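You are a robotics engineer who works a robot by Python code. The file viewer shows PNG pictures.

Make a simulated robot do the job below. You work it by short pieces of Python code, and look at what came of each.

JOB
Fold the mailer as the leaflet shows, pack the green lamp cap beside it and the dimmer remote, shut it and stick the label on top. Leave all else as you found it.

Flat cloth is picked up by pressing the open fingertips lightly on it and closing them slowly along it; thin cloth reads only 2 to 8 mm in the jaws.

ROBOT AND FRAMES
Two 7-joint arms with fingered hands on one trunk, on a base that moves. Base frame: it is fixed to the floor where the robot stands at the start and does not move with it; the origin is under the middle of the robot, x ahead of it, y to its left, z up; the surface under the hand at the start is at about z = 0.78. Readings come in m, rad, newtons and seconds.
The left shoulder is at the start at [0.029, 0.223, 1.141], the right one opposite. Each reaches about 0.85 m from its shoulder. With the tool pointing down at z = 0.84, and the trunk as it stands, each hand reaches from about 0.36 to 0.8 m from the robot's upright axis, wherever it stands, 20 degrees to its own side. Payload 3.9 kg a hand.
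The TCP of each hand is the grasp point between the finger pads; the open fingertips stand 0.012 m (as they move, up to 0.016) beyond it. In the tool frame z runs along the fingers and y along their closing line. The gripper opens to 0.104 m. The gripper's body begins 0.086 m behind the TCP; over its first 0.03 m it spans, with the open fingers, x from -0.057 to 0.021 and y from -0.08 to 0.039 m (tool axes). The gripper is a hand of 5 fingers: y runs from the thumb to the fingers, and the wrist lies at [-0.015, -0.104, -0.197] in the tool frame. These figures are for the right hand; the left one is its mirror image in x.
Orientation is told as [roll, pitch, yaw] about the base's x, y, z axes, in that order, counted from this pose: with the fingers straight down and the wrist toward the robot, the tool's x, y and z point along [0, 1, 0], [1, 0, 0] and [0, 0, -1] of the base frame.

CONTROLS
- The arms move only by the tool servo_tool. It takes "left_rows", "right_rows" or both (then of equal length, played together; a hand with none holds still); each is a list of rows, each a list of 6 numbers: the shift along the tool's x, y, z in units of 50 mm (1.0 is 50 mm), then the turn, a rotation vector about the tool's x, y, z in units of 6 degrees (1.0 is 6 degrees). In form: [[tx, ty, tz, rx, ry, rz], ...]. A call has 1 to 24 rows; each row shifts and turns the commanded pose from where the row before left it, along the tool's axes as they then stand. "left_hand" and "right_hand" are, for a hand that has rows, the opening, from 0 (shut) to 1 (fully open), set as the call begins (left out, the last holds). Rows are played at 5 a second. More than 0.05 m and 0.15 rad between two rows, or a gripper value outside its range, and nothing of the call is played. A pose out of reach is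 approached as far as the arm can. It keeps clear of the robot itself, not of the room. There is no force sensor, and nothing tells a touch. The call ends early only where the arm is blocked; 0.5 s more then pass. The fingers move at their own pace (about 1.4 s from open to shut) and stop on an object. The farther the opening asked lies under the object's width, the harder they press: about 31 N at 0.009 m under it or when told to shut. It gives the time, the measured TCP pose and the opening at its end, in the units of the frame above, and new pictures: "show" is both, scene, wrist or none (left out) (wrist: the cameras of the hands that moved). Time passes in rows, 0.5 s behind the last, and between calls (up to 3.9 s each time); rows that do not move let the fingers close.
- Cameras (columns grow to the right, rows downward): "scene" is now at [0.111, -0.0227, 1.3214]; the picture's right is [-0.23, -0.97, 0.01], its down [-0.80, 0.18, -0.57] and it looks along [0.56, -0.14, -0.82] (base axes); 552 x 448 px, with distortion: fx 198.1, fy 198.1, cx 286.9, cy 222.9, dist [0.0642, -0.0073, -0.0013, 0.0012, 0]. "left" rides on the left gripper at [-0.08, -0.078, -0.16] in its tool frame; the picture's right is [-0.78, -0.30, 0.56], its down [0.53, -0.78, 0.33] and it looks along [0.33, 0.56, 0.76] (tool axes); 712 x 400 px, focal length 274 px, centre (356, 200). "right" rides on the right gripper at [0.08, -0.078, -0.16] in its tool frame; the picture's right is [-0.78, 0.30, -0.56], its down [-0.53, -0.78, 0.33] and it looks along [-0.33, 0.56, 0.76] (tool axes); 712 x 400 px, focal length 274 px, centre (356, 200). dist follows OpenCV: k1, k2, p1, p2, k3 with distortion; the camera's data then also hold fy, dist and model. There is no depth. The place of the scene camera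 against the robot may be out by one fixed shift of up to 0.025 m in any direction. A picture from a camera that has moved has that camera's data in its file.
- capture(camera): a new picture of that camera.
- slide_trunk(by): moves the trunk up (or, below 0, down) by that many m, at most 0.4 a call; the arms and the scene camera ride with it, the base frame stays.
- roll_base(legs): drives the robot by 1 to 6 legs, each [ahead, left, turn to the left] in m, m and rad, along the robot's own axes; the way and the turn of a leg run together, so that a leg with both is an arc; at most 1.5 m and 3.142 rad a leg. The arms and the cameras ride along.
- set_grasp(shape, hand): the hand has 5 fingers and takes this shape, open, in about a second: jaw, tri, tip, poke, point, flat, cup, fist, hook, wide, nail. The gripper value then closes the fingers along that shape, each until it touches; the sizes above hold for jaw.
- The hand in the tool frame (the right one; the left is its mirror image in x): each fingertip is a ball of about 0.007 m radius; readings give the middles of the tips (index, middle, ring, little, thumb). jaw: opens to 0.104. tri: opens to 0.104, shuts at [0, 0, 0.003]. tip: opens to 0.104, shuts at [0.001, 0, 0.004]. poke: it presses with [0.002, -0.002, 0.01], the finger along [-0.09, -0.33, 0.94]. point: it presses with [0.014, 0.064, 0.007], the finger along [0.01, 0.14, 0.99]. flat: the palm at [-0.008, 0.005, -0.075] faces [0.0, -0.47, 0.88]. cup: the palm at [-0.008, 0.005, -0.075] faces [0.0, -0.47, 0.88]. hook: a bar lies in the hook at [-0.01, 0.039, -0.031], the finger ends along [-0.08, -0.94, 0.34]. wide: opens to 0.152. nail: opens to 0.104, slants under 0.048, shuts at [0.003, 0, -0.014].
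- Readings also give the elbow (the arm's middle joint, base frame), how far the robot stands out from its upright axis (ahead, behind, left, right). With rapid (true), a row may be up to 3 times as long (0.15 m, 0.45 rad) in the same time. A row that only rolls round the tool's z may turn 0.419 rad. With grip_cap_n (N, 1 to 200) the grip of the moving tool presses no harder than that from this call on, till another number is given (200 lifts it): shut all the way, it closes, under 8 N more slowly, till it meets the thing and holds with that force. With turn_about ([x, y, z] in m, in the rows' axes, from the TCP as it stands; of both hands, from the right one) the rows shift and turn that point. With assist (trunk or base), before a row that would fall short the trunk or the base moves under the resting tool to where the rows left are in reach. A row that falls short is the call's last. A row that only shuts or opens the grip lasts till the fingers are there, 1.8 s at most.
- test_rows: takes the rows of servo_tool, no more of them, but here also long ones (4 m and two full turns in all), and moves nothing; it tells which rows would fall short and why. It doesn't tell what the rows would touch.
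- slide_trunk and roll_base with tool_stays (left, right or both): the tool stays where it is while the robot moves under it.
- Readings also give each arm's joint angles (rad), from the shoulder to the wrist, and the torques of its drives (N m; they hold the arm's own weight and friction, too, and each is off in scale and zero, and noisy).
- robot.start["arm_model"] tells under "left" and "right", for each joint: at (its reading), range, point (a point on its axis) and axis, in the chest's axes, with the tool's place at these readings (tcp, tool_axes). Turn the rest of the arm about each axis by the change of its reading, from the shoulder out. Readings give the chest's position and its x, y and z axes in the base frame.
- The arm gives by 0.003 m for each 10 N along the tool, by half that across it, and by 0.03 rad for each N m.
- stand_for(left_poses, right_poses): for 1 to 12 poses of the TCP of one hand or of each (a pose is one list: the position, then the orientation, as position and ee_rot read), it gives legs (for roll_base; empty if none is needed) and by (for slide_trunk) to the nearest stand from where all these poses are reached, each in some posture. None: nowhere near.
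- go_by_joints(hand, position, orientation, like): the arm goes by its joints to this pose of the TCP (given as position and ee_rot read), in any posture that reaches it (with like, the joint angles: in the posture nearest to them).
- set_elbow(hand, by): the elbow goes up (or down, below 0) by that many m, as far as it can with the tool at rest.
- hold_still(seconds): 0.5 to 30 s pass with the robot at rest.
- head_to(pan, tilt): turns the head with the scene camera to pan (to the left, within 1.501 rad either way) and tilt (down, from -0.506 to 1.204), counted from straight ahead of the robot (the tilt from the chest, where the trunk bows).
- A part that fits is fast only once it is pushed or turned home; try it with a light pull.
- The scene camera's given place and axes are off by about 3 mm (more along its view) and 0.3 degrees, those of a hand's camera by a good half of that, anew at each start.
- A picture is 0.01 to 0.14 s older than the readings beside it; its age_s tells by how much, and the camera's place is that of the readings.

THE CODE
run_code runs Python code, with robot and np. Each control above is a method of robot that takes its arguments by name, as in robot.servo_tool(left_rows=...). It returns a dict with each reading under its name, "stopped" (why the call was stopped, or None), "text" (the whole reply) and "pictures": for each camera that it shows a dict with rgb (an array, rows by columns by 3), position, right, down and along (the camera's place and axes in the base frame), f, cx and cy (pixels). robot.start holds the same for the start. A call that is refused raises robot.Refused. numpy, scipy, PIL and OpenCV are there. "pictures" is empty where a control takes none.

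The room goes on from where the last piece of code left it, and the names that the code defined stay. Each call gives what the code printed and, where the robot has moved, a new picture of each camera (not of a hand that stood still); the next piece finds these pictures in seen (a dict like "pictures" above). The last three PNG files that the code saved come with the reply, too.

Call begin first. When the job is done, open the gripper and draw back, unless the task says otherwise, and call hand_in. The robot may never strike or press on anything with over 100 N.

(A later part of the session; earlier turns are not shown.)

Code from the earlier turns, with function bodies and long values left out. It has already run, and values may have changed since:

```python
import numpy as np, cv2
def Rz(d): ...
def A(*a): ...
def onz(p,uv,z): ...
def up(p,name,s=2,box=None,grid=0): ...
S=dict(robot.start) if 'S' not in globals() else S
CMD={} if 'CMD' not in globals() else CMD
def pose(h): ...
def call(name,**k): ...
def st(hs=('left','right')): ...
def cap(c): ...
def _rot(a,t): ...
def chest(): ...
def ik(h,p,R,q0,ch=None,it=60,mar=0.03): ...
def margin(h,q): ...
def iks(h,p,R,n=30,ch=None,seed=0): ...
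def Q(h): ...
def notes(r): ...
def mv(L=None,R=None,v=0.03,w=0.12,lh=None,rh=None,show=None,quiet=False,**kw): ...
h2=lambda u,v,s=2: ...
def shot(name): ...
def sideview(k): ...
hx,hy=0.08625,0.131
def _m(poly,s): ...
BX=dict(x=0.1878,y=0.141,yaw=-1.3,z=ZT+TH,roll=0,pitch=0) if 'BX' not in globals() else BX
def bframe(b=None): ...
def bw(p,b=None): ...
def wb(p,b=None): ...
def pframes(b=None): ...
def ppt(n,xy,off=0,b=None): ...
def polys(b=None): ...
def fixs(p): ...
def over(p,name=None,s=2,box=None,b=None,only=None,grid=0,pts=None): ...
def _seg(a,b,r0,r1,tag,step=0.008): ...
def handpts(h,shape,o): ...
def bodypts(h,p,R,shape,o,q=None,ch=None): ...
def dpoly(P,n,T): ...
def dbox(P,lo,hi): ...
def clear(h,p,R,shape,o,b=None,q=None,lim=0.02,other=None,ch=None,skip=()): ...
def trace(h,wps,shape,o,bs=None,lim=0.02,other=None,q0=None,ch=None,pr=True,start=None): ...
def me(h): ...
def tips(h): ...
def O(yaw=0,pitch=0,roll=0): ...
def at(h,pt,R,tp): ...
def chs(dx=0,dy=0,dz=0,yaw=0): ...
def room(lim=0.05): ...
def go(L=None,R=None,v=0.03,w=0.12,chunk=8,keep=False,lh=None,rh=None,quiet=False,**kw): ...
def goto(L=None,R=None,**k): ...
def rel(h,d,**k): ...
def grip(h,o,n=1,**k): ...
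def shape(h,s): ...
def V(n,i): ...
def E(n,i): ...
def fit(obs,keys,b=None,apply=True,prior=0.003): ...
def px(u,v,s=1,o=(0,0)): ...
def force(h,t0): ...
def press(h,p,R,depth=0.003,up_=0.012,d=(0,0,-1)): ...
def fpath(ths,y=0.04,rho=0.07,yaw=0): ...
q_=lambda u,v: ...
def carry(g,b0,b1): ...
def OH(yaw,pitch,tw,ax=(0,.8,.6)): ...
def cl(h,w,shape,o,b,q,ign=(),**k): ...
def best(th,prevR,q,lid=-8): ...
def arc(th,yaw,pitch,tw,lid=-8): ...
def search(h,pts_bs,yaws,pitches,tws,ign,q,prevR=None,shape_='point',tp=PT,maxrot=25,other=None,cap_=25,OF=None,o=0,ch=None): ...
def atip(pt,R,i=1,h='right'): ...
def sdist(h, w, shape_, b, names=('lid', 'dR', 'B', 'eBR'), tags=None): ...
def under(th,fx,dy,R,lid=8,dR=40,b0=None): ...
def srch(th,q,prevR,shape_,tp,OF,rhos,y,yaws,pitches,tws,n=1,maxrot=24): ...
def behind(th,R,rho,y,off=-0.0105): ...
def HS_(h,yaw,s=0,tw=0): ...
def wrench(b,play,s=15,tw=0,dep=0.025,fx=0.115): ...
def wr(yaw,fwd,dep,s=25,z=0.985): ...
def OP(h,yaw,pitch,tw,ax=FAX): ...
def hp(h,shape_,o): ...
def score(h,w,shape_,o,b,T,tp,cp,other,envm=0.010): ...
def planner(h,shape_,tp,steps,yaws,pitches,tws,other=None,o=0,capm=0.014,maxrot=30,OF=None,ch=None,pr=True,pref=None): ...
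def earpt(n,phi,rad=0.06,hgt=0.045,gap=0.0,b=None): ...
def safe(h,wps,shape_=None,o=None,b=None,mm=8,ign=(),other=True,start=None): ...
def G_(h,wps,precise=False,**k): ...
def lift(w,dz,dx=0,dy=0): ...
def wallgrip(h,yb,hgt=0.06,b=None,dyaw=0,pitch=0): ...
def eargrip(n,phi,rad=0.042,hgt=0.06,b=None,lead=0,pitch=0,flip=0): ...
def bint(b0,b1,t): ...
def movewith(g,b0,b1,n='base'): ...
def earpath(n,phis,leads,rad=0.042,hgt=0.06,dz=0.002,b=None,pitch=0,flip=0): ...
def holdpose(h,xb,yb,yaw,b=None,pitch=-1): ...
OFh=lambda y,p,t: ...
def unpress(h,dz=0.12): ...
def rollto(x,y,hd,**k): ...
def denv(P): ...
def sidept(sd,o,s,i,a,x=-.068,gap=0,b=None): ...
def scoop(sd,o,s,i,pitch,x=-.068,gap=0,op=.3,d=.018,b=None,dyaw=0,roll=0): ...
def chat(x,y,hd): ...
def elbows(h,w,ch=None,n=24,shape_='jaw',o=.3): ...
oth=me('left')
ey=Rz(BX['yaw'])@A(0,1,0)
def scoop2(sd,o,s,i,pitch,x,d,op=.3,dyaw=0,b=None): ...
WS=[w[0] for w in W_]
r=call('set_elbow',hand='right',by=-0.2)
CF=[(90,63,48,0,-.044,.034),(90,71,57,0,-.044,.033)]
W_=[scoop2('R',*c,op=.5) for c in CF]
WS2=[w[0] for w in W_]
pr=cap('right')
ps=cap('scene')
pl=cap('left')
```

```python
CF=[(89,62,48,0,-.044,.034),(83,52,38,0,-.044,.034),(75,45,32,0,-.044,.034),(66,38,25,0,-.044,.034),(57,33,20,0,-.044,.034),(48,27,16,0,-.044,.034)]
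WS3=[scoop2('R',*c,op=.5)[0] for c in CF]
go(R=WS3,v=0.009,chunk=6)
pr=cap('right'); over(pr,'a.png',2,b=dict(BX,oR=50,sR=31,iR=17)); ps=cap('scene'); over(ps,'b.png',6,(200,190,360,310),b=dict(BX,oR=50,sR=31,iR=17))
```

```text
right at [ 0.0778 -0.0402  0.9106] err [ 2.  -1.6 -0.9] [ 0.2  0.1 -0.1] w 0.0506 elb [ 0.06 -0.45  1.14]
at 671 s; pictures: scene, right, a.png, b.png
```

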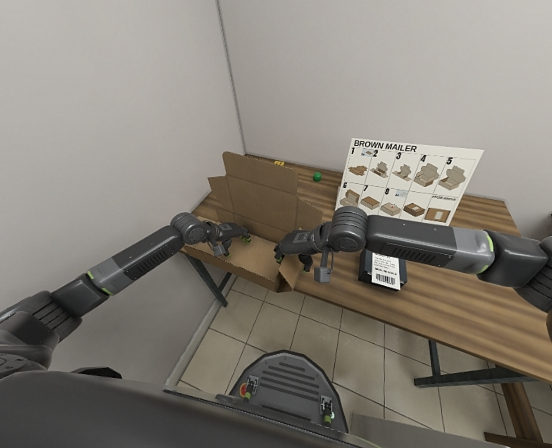

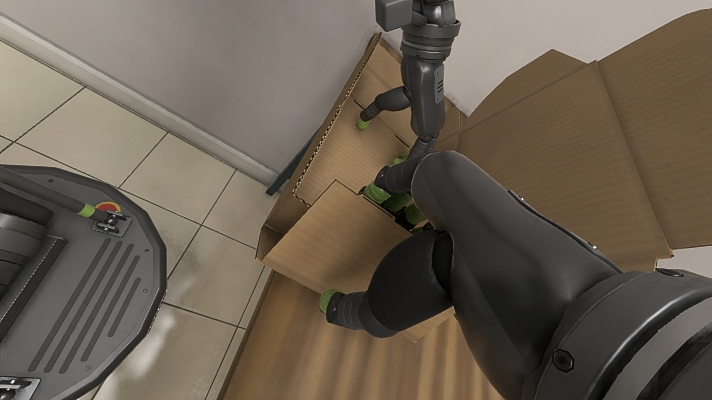

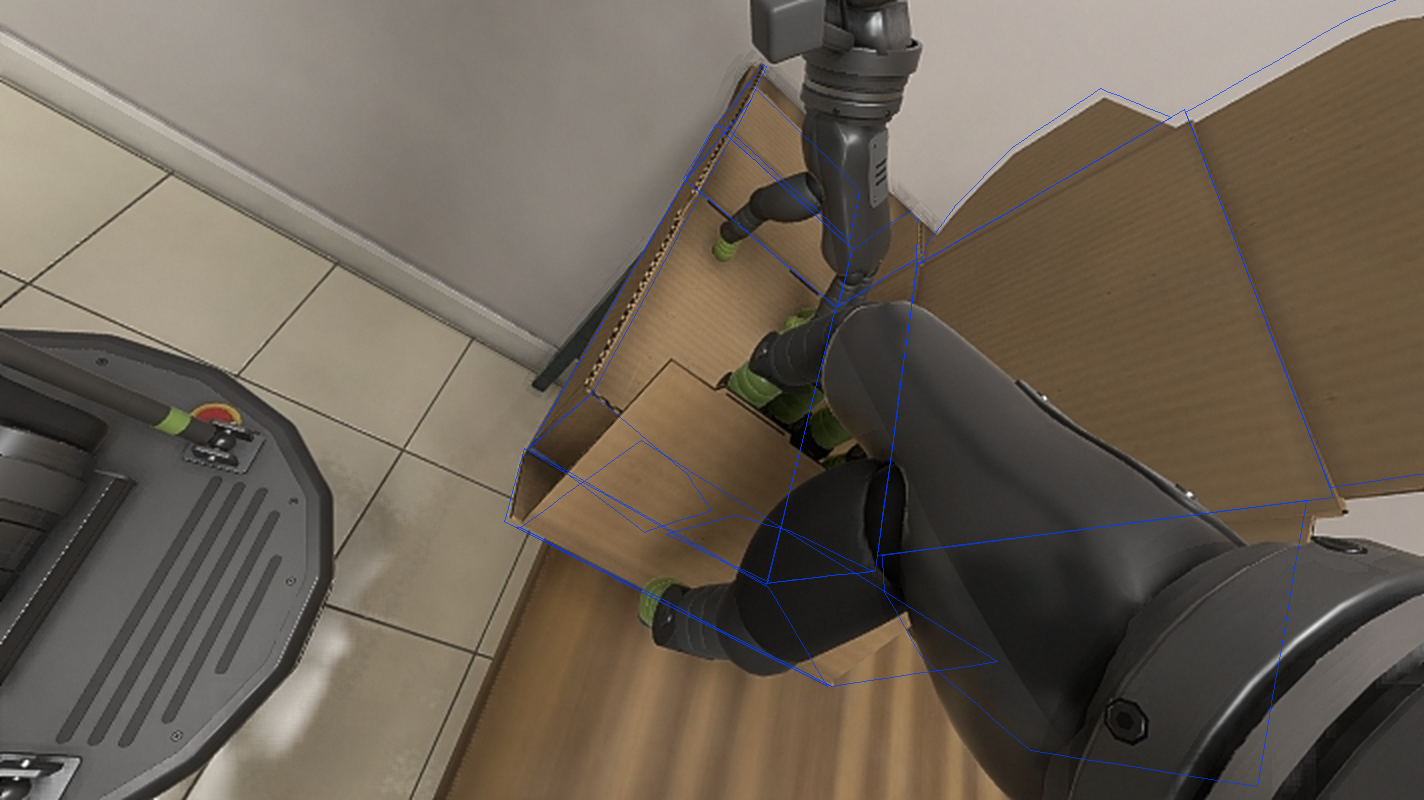

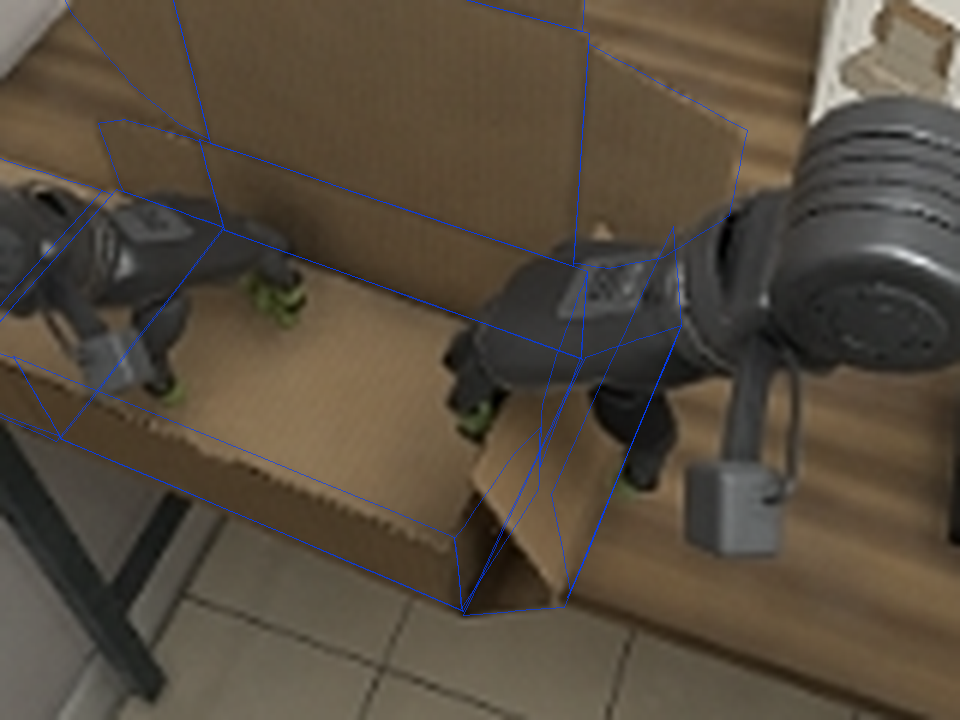

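```python
p,R=pose('right'); go(R=[(p+ey*.02,R)],rh=.85,v=0.007,quiet=True); go(R=[(p+ey*.02+A(0,0,.06),R)],v=0.015)
pr=cap('right'); b=dict(BX,oR=54,sR=45,iR=32); over(pr,'a.png',2,b=b); ps=cap('scene'); over(ps,'b.png',8,(230,220,350,310),b=b)
```

```text
right at [ 0.0792 -0.021   0.9702] err [-0.7 -0.7 -0.4] [-0.1  0.  -0. ] w 0.091 elb [ 0.07 -0.43  1.17]
at 674 s; pictures: scene, right, a.png, b.png
```

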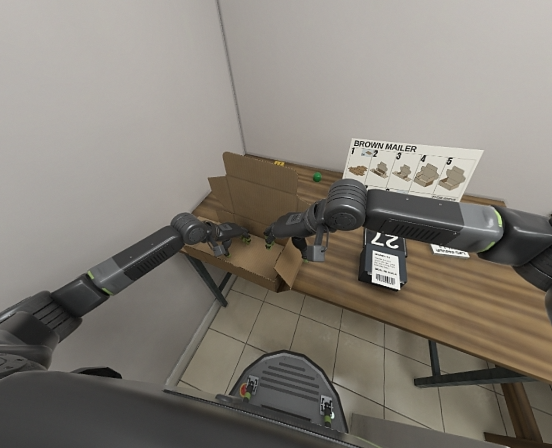

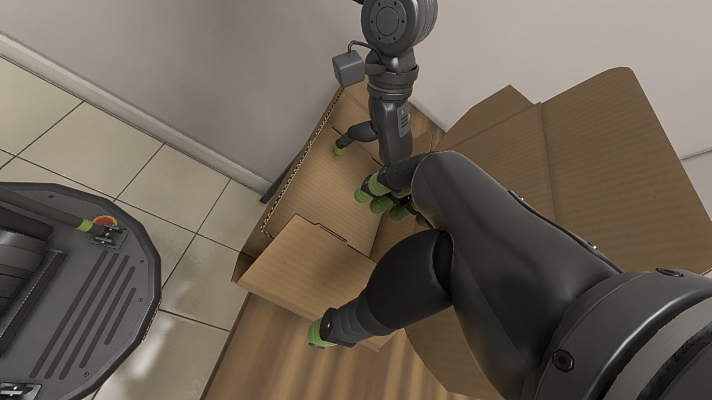

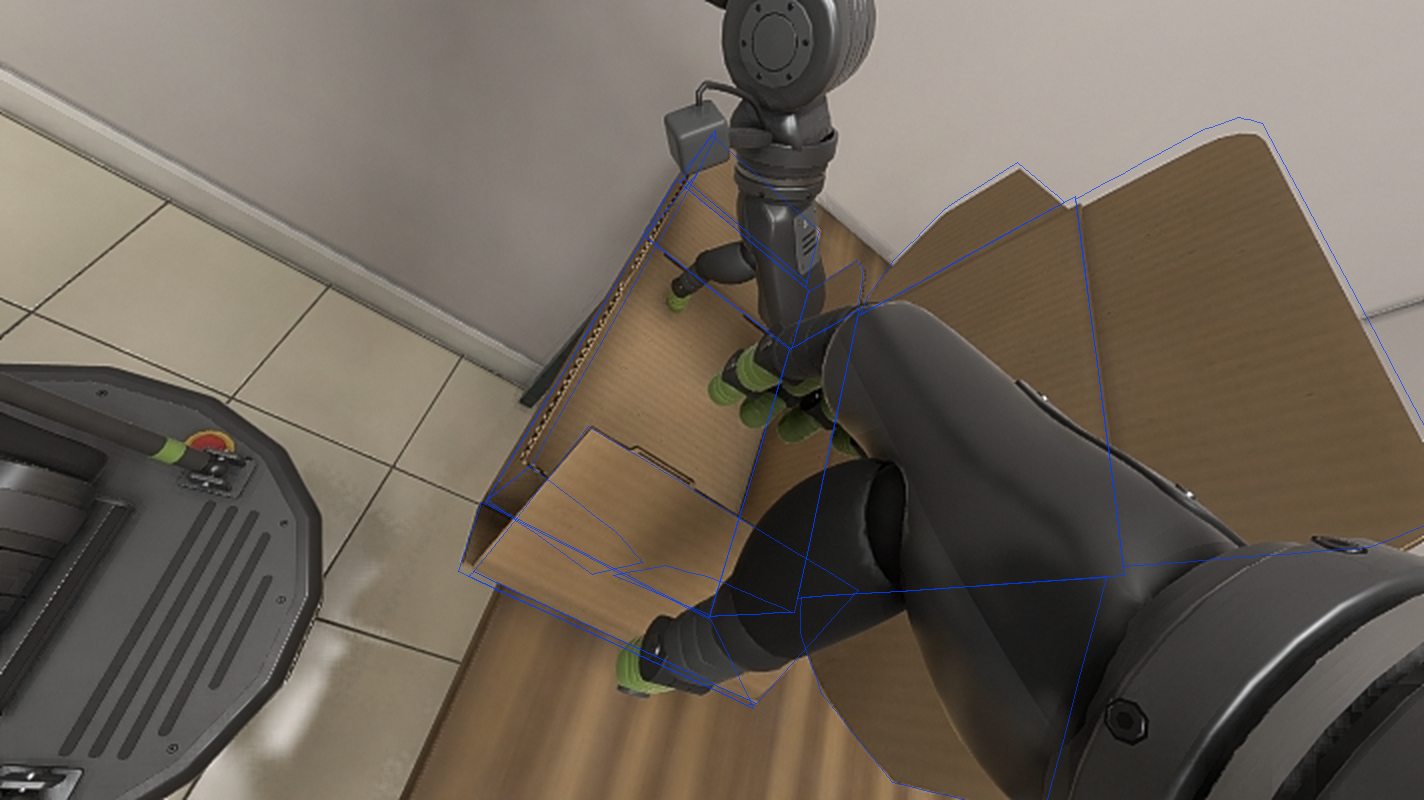

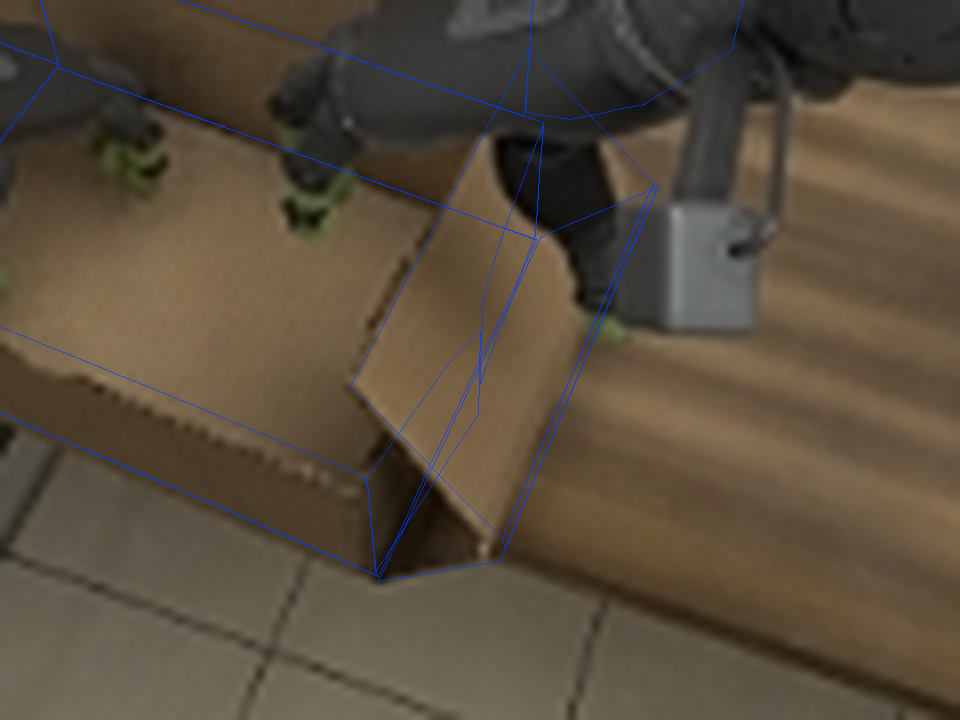

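```python
def rollpose(sd,o,al,a=.046,t=.05,pitch=None,op=None,x=-.012,gap=0,b=None,sfrac=.53,sq=0):
    h='right' if sd=='R' else 'left'; sy=1 if sd=='L' else -1; s=al*sfrac if al<150 else 79.5+(al-150)*10.5/30
    Fi,b,_=sidept(sd,o,s,al-s,a,x,gap,b); T=ppt('o'+sd,(x,sy*(hy+.001+t)),-0.0095,b)
    if pitch is None:
        d=Fi-T; pitch=np.degrees(np.arctan2(d[2],np.linalg.norm(d[:2]))); op=(np.linalg.norm(d)-.015)/.104
    R=O(b['yaw']-sy*90,pitch)
    return (Fi-R@A(0,.007+op*.052,.004),R),max(0,op-sq/.104),b,pitch
RS=[rollpose('R',57,73,pitch=42,op=.6,gap=.012),rollpose('R',57,73,pitch=42,op=.6),rollpose('R',69,80,pitch=40,op=.6),rollpose('R',80,88,pitch=38,op=.6),rollpose('R',88,98,pitch=35,op=.6)]
RS+=[rollpose('R',90,al,t=t_) for al,t_ in ((112,.05),(124,.05),(135,.05),(145,.05),(153,.049),(160,.048),(166,.047),(172,.046),(180,.045))]
q=Q('right')
for w_,op,b,pt_ in RS:
    q,e=ik('right',*w_,q); print(w_[0].round(3),'op %.2f pitch %.0f m %.2f'%(op,pt_,margin('right',q)),{k:v for k,v in clear('right',*w_,'jaw',op,b,q,0.02,oth).items() if k[0]!='e'})
```

```text
[ 0.105 -0.072  0.89 ] op 0.60 pitch 42 m 0.71 {'iR:fing': 12, 'cab:upper': 14, 'cab:fore': 9}
[ 0.105 -0.062  0.883] op 0.60 pitch 42 m 0.72 {'iR:fing': 0, 'cab:upper': 11, 'cab:fore': 6}
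[ 0.109 -0.033  0.882] op 0.60 pitch 40 m 0.77 {'oR:thumb': 15, 'sR:thumb': 15, 'iR:fing': 0}
[ 0.111 -0.007  0.874] op 0.60 pitch 38 m 0.81 {'oR:thumb': 8, 'sR:thumb': 14, 'iR:fing': 0}
[0.113 0.009 0.861] op 0.60 pitch 35 m 0.85 {'oR:thumb': 3, 'sR:thumb': 16, 'iR:fing': 0}
[0.113 0.013 0.853] op 0.53 pitch 28 m 0.85 {'oR:thumb': 0, 'sR:thumb': 14, 'iR:fing': 0}
[0.113 0.012 0.848] op 0.47 pitch 20 m 0.74 {'oR:thumb': 0, 'sR:thumb': 12, 'iR:fing': 0}
[0.113 0.011 0.844] op 0.41 pitch 14 m 0.77 {'oR:thumb': 0, 'sR:thumb': 9, 'iR:fing': 0, 'iR:thumb': 18}
[0.113 0.009 0.84 ] op 0.35 pitch 7 m 0.76 {'oR:thumb': 0, 'sR:thumb': 7, 'iR:fing': 0, 'iR:thumb': 16}
[0.113 0.007 0.837] op 0.31 pitch 3 m 0.74 {'oR:thumb': 0, 'sR:thumb': 6, 'iR:fing': 0, 'iR:thumb': 15}
[0.113 0.005 0.835] op 0.26 pitch -0 m 0.71 {'oR:thumb': 0, 'sR:thumb': 5, 'iR:fing': 0, 'iR:thumb': 14}
[0.112 0.003 0.833] op 0.22 pitch -3 m 0.69 {'oR:thumb': 0, 'sR:thumb': 5, 'iR:fing': 0, 'iR:thumb': 14}
[0.112 0.001 0.832] op 0.18 pitch -5 m 0.67 {'oR:fing': 17, 'oR:thumb': 0, 'sR:thumb': 4, 'iR:fing': 0, 'iR:thumb': 14}
[ 0.112 -0.002  0.83 ] op 0.12 pitch -8 m 0.64 {'oR:fing': 11, 'oR:thumb': 0, 'sR:thumb': 4, 'iR:fing': 0, 'iR:thumb': 10}
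at 674 s; pictures: none, as the robot has not moved
```

```python
RS[:5]=[rollpose('R',57,73,pitch=34,op=.62,gap=.014),rollpose('R',57,73,pitch=34,op=.62),rollpose('R',69,80,pitch=34,op=.62),rollpose('R',80,88,pitch=34,op=.62),rollpose('R',88,98,pitch=34,op=.62)]
BX.update(oR=57,sR=40,iR=33)
ap=[lift(RS[0][0],.07,0,-.01),RS[0][0]]
safe('right',ap,'jaw',.62,mm=-5)
go(R=ap[:1],rh=.62,chunk=3); print(room(.08)); goto(R=ap[1:],chunk=3,v=0.02); print(room(.08))
go(R=[w[0] for w in RS[1:5]],v=0.007,chunk=5)
for w_,op,b,pt_ in RS[5:8]: go(R=[w_],rh=op,v=0.008,keep=True,quiet=True)
st('right')
pr=cap('right'); over(pr,'a.png',2,b=b); ps=cap('scene'); over(ps,'b.png',8,(230,220,350,310),b=b); pl=cap('left'); over(pl,'c.png',2,b=b)
```

```text
right at [ 0.1047 -0.0875  0.9675] err [ 0.7 -0.8  1.9] [-0.2 -0.4 -0.1] w 0.0641 elb [-0.02 -0.56  1.1 ] 
{'left:wallL': 65}
right at [ 0.1038 -0.0763  0.8939] err [-0.2  0.4 -1.7] [ 0.3  0.3 -0. ] w 0.0641 elb [-0.04 -0.54  1.06] 
{'left:wallL': 64, 'right:cab': 73}
right at [0.1136 0.0083 0.8613] err [0.8 0.6 0.2] [-0.  -0.4  0.1] w 0.0639 elb [-0.   -0.46  1.03] 
right p [0.1145 0.0128 0.8468] rpy [ -0.3 -14.1  84.2] w 0.0441 jaw q [ 1.17  0.42 -1.7   1.67  1.22 -0.43 -0.09] elb [ 0.053 -0.421  1.096]
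t 686.0 base [-0.2733, -0.1125, 0.106] chest [-0.3005, -0.1178, 1.2213]
at 686 s; pictures: scene, right, a.png, b.png, c.png
```

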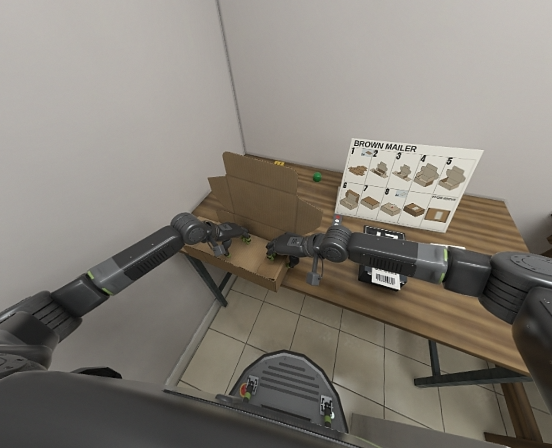

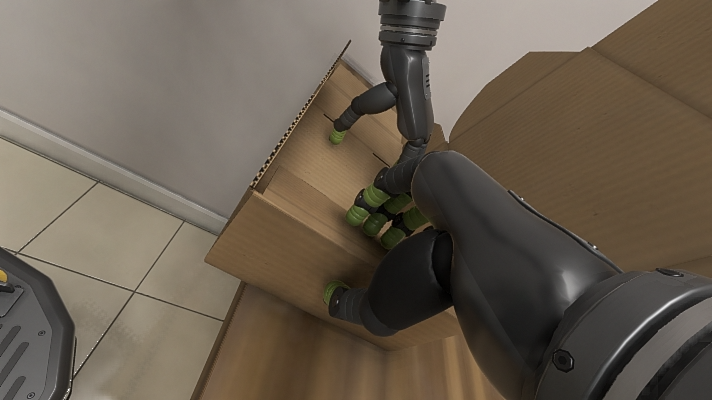

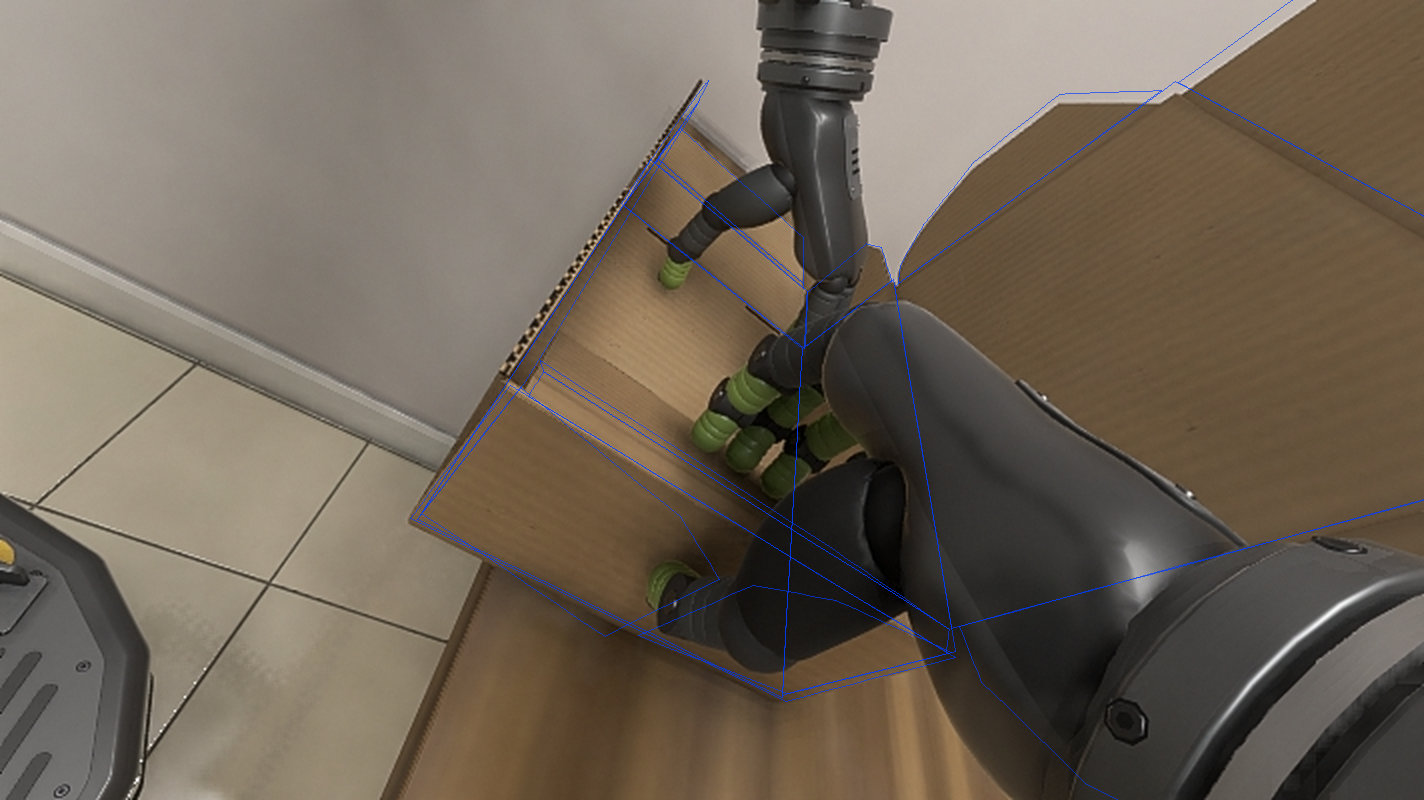

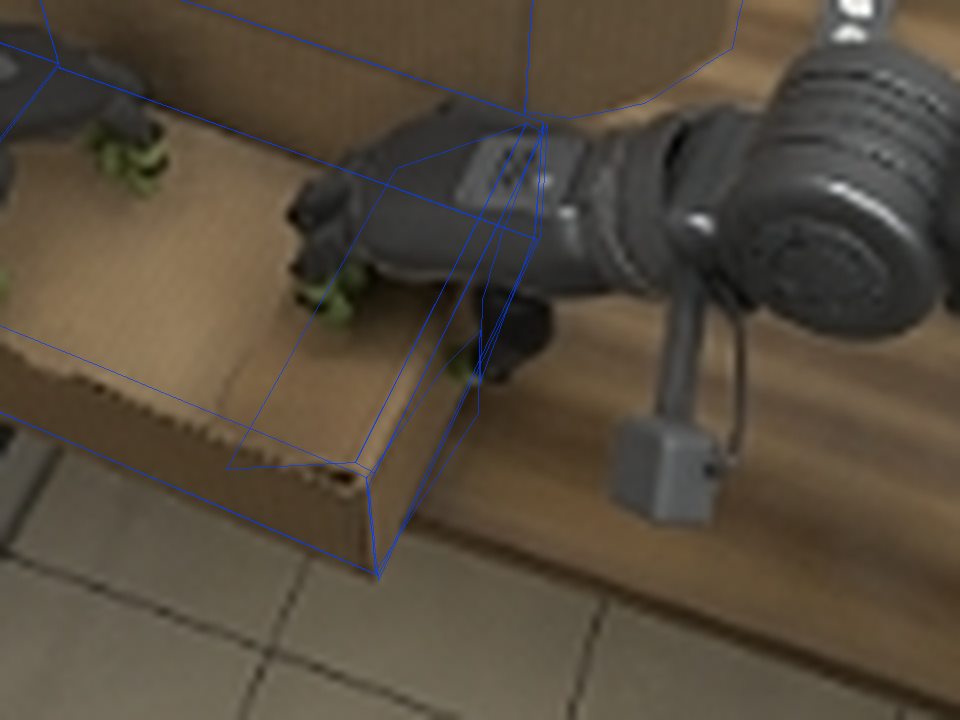

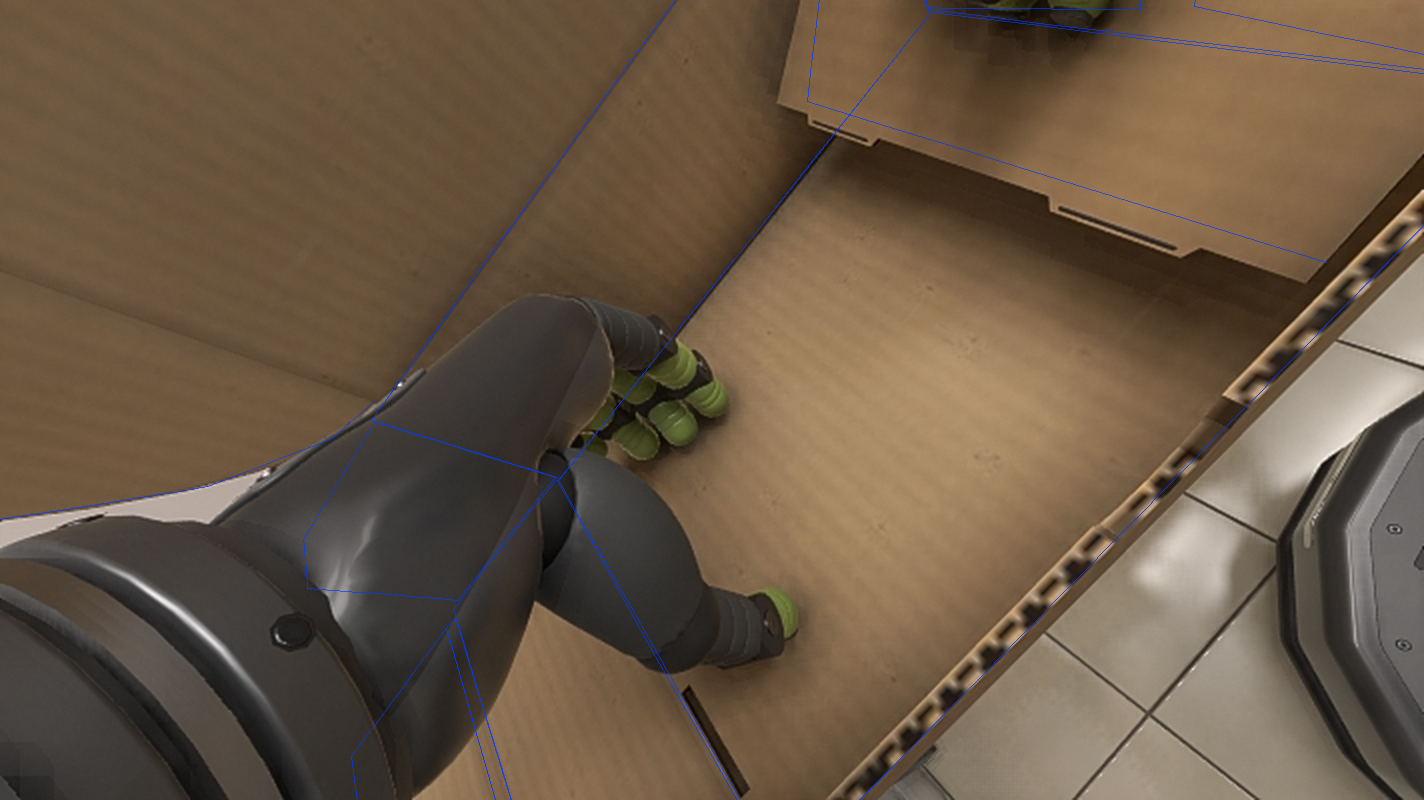

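```python
for k,(w_,op,b,pt_) in enumerate(RS[8:12]): go(R=[w_],rh=op,v=0.008,keep=(k>0),quiet=True)
st('right'); print(wb(tips('right')))
pr=cap('right'); over(pr,'a.png',2,b=b); pl=cap('left'); over(pl,'c.png',3,(380,0,712,200),b=b)
```

```text
right p [0.1124 0.0014 0.8354] rpy [-0.1  2.9 83.8] w 0.0244 jaw q [ 1.26  0.3  -1.74  1.6   1.24 -0.73  0.02] elb [ 0.071 -0.384  1.119]
t 689.2 base [-0.2733, -0.1125, 0.106] chest [-0.3004, -0.1179, 1.2216]
[[-0.0179 -0.1052  0.0483]
 [-0.0014 -0.1053  0.0489]
 [ 0.0162 -0.1038  0.0512]
 [ 0.0308 -0.1054  0.0629]
 [-0.0113 -0.139   0.0514]]
at 689 s; pictures: scene, right, a.png, c.png
```

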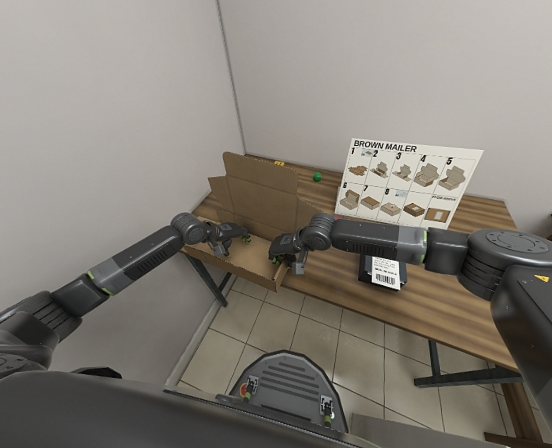

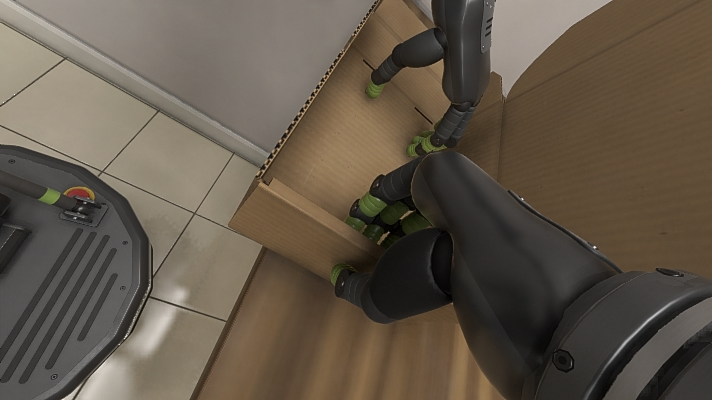

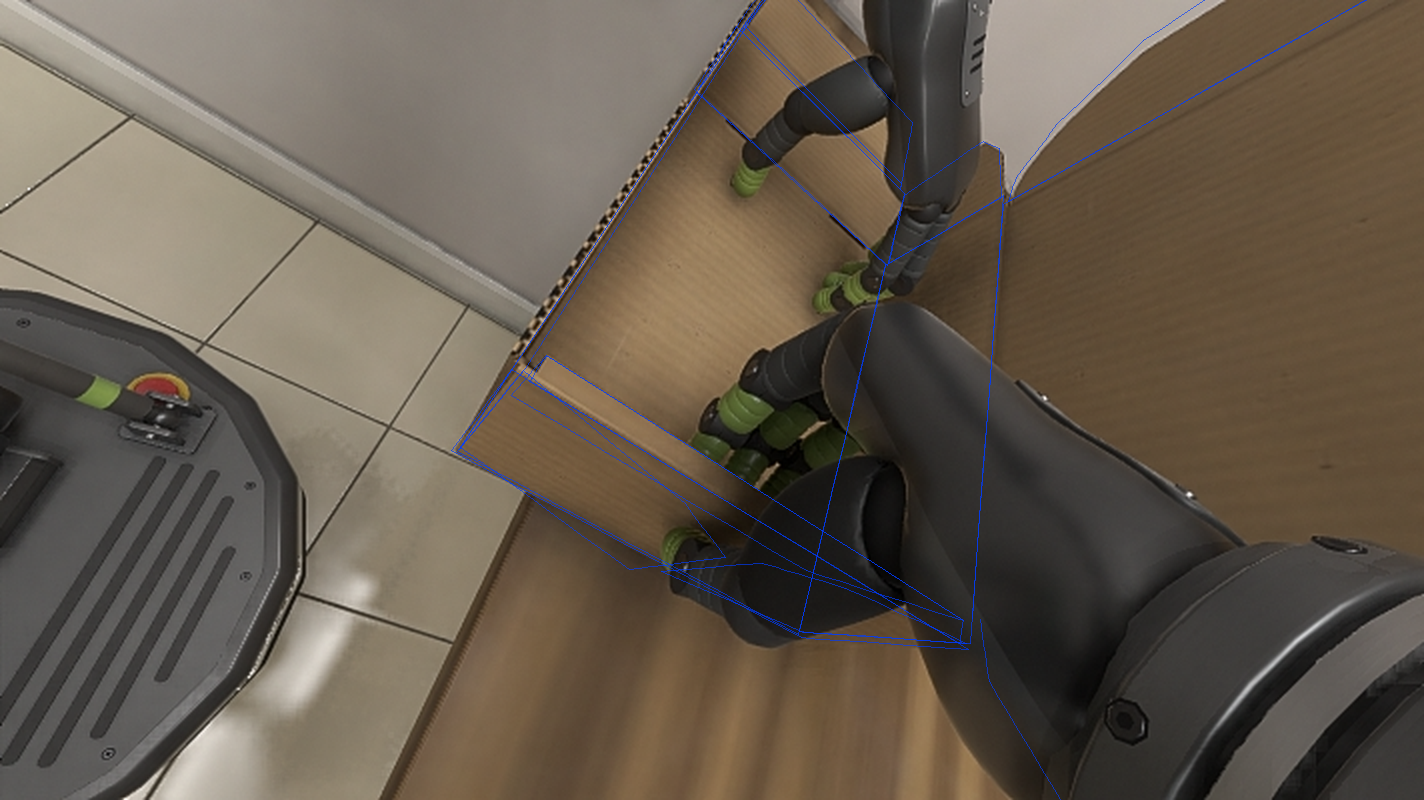

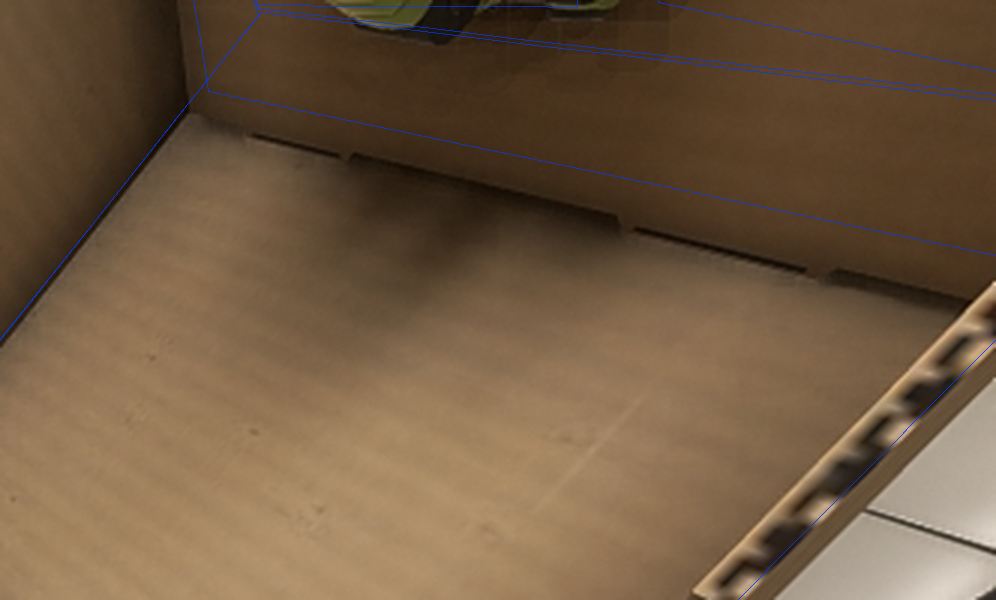

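```python
for k,(w_,op,b,pt_) in enumerate(RS[12:]):
    go(R=[w_],rh=op,v=0.004,keep=True,quiet=True); print(op,S['right_width'],wb(tips('right'))[[0,1,2,4],1:].ravel())
pl=cap('left'); up(pl,'a.png',3,(380,0,712,200))
grip('right',0.06,2); print(S['right_width'],wb(tips('right'))[[0,1,2,4],1:].ravel())
pr=cap('right'); over(pr,'b.png',2,b=b); pl=cap('left'); up(pl,'c.png',3,(380,0,712,200))
```

```text
0.17712300267155634 0.0233 [-0.1054  0.0466 -0.1052  0.0478 -0.1061  0.0495 -0.1379  0.0505]
right at [0.114  0.002  0.8347] err [2.2 4.3 4.8] [ 0.5 -0.3  0.2] w 0.0209 elb [ 0.08 -0.37  1.13] 
0.11821815507608031 0.0209 [-0.1059  0.0467 -0.1046  0.046  -0.1059  0.0492 -0.1379  0.0518]
0.0208 [-0.1061  0.0457 -0.1047  0.0461 -0.106   0.0493 -0.138   0.0518]
at 691 s; pictures: scene, right, a.png, b.png, c.png
```

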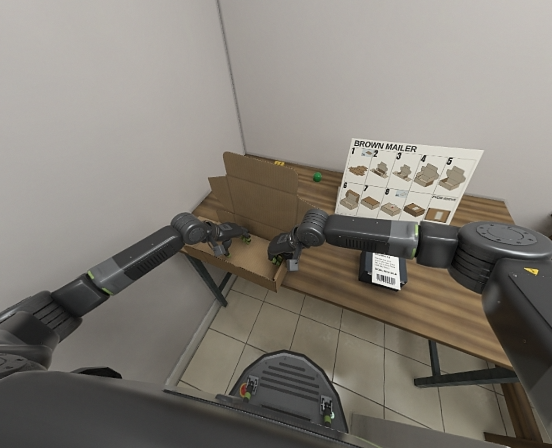

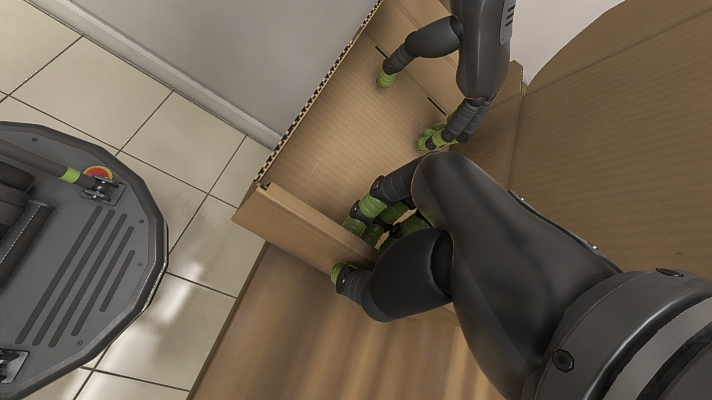

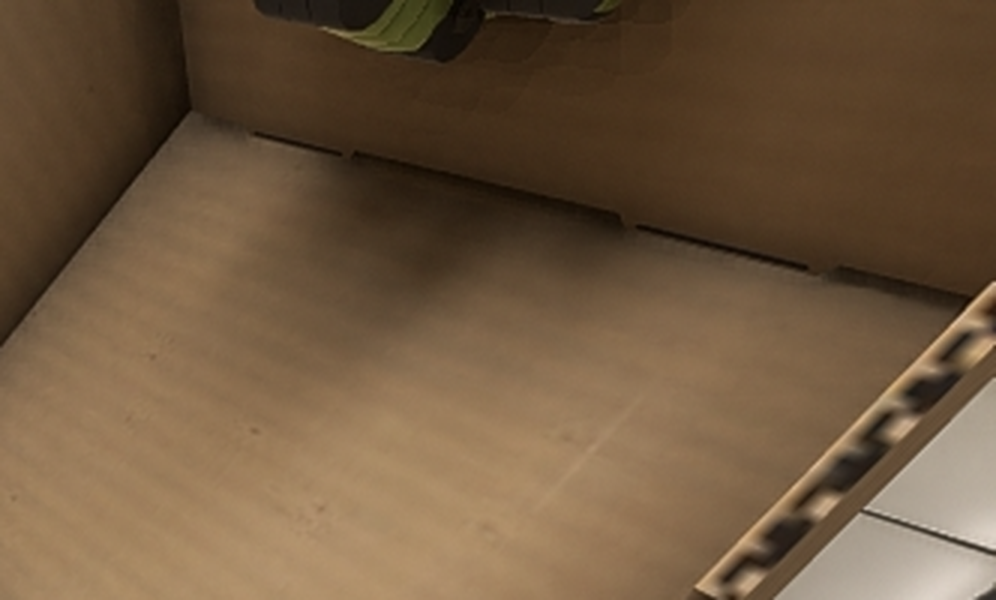

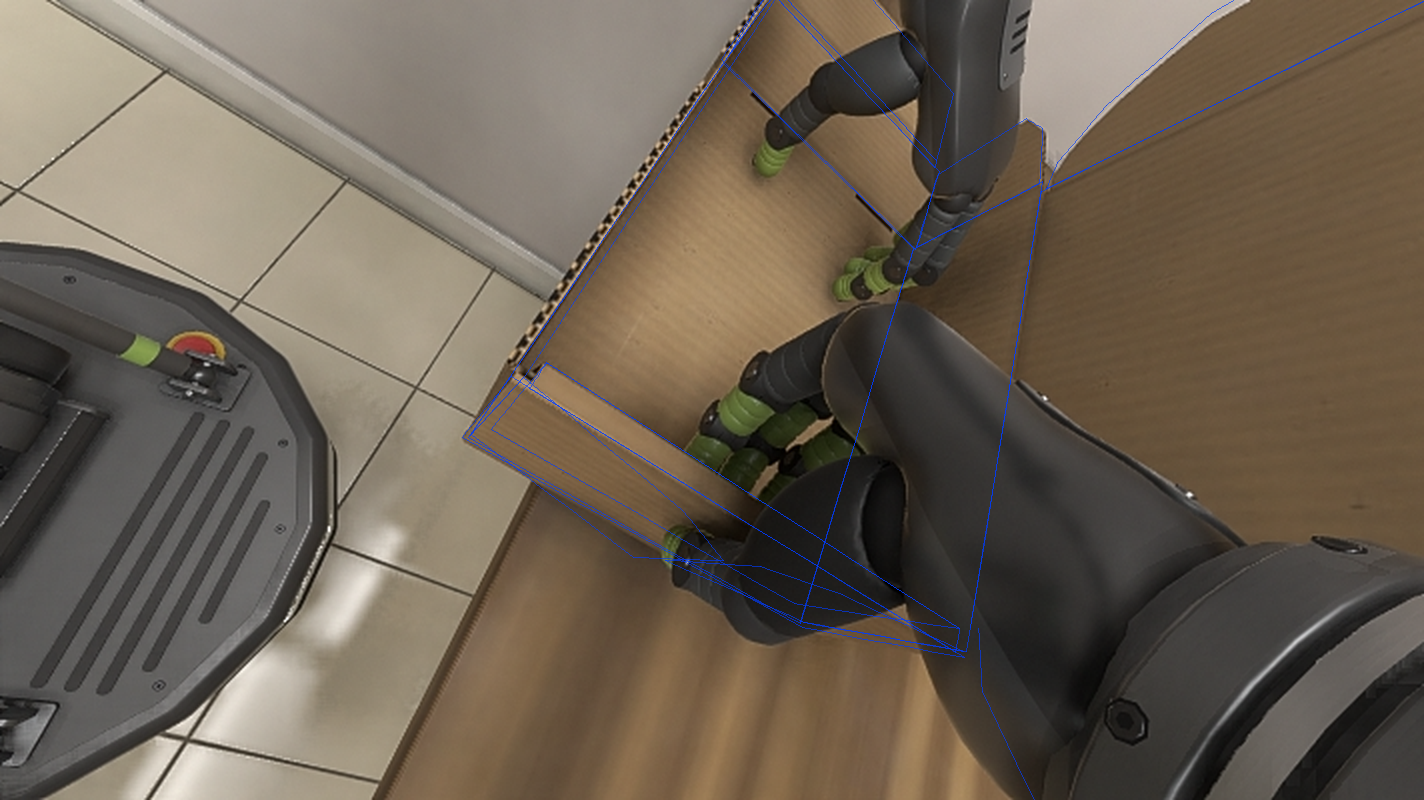

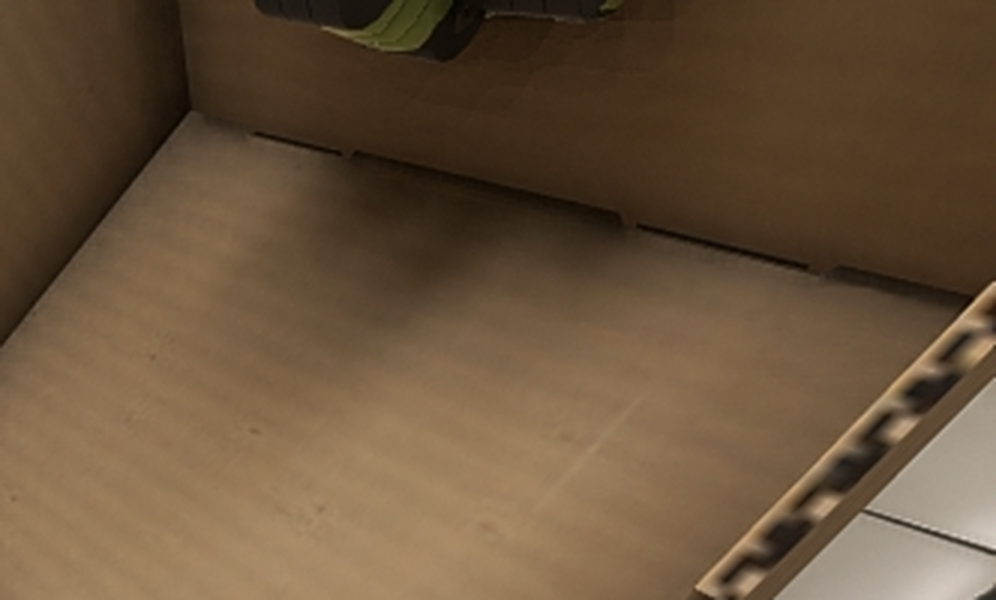

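```python
def pxs(L,s,o=(0,0)): return [px(u,v,s,o) for u,v in L]
print(wb(onz(pl,pxs([(256,133),(340,152),(638,226),(808,266)],3,(380,0)),0.783)))
c=CMD['right']; T=tips('right')[4]
def about(w,c,M,d=(0,0,0)): return (c+M@(w[0]-c)+np.array(d),M@w[1])
ex=Rz(BX['yaw'])@A(1,0,0); ey=Rz(BX['yaw'])@A(0,1,0)
for k in range(3):
    w_=about(CMD['right'],T,_rot(ex,np.radians(3)),A(0,0,.002))
    go(R=[w_],keep=True,quiet=True); print(k,S['right_width'],wb(tips('right'))[[0,1,2,4],1:].ravel(),(pose('right')[0]-w_[0])*1000)
    if S['right_width']<.014: break
pl=cap('left'); up(pl,'c.png',3,(380,0,712,200)); pr=cap('right'); up(pr,'b.png',5,(220,140,400,300))
```

```text
[[ 0.0575 -0.0973  0.    ]
 [ 0.032  -0.0976  0.    ]
 [-0.0349 -0.0969  0.    ]
 [-0.0615 -0.0971  0.    ]]
0 0.0201 [-0.1079  0.047  -0.1065  0.0474 -0.1088  0.051  -0.1378  0.0517] [-0.1243  2.1292  2.7323]
1 0.0198 [-0.1081  0.0477 -0.1068  0.0483 -0.1083  0.0514 -0.1381  0.0512] [-0.2354  1.6236  0.2391]
2 0.0197 [-0.1088  0.0476 -0.1075  0.0481 -0.1091  0.0511 -0.1377  0.0492] [ 0.1677  0.6531 -3.3562]
at 693 s; pictures: scene, right, c.png, b.png
```

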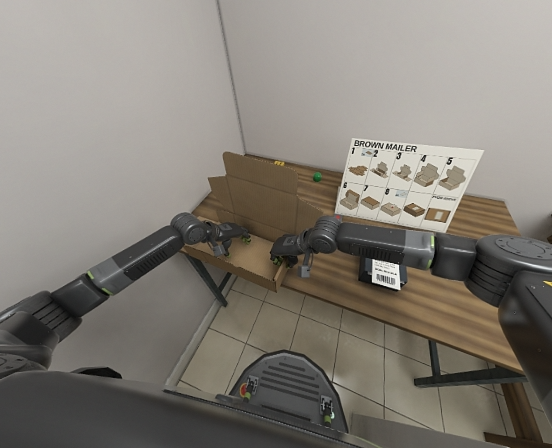

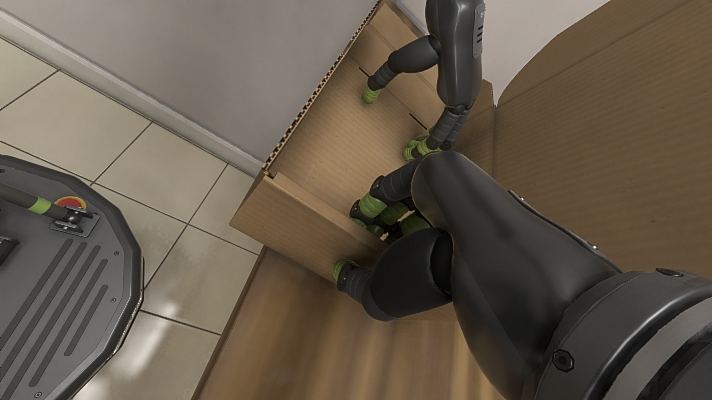

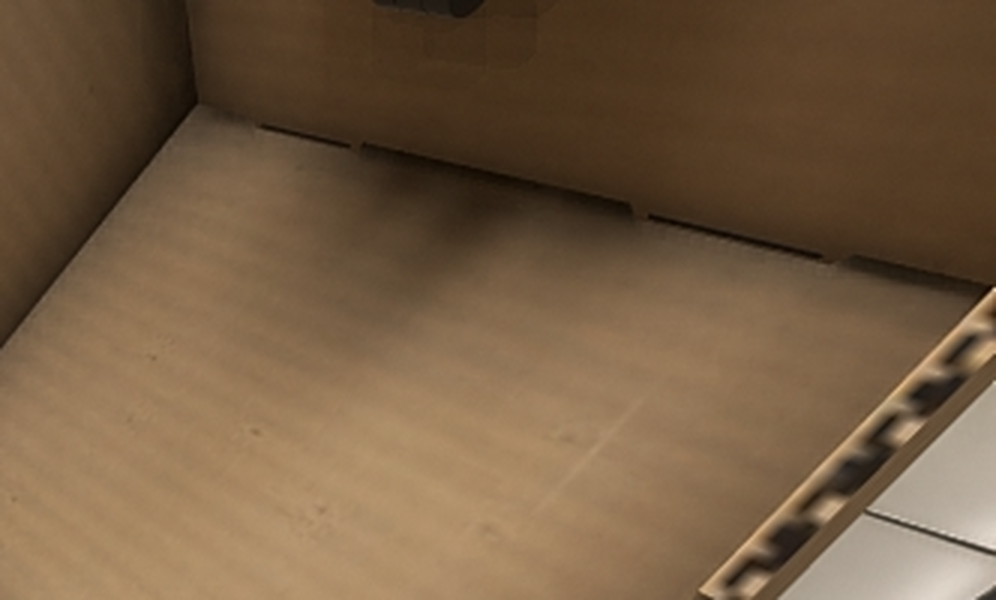

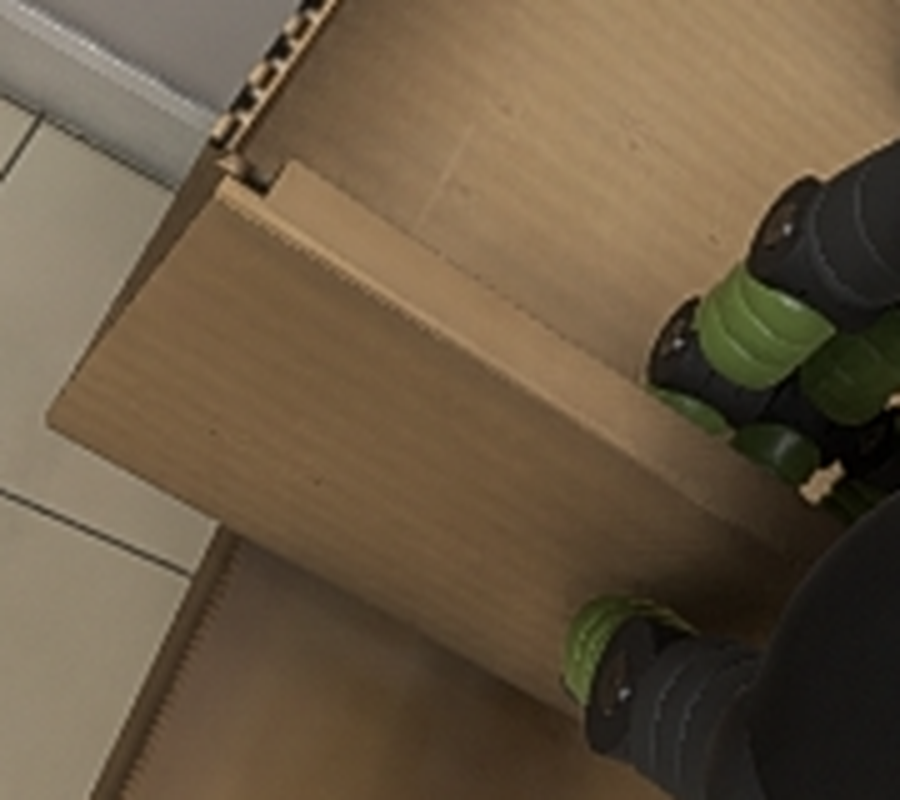

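```python
def tabs_y(): return wb(tips('right'))[[0,1,2,4],1:].ravel()
grip('right',0,2,grip_cap_n=200); print(S['right_width'],tabs_y())
T=(tips('right')[4]+tips('right')[0])/2
for k in range(4):
    w_=about(CMD['right'],T,_rot(ex,np.radians(3)))
    go(R=[w_],keep=True,quiet=True); print(k,S['right_width'],tabs_y(),(pose('right')[0]-w_[0])*1000,np.degrees(S['right_ee_rot']).round(1))
    if S['right_width']<.014: break
pl=cap('left'); up(pl,'c.png',3,(380,0,712,200)); pr=cap('right'); up(pr,'b.png',5,(220,140,400,300))
```

```text
0.0166 [-0.1107  0.0491 -0.1111  0.0491 -0.1108  0.0519 -0.1384  0.05  ]
0 0.016 [-0.1117  0.0495 -0.1122  0.0494 -0.1129  0.0529 -0.1378  0.0504] [-1.2048 -1.385  -2.7413] [ 0.2 -3.  84.1]
right at [ 0.1098 -0.0039  0.8341] err [-2.  -1.4 -3.3] [-0.4  0.3  0. ] w 0.0154 elb [ 0.06 -0.42  1.1 ] 
1 0.0154 [-0.1151  0.0496 -0.1142  0.05   -0.1148  0.0538 -0.1385  0.0491] [-1.9779 -1.4295 -3.3128] [ 0.2 -6.2 84. ]
2 0.0133 [-0.1155  0.0507 -0.1158  0.0515 -0.116   0.0544 -0.1388  0.0492] [-2.3518 -1.581  -2.6711] [-0.1 -9.  84.5]
at 697 s; pictures: scene, right, c.png, b.png
```

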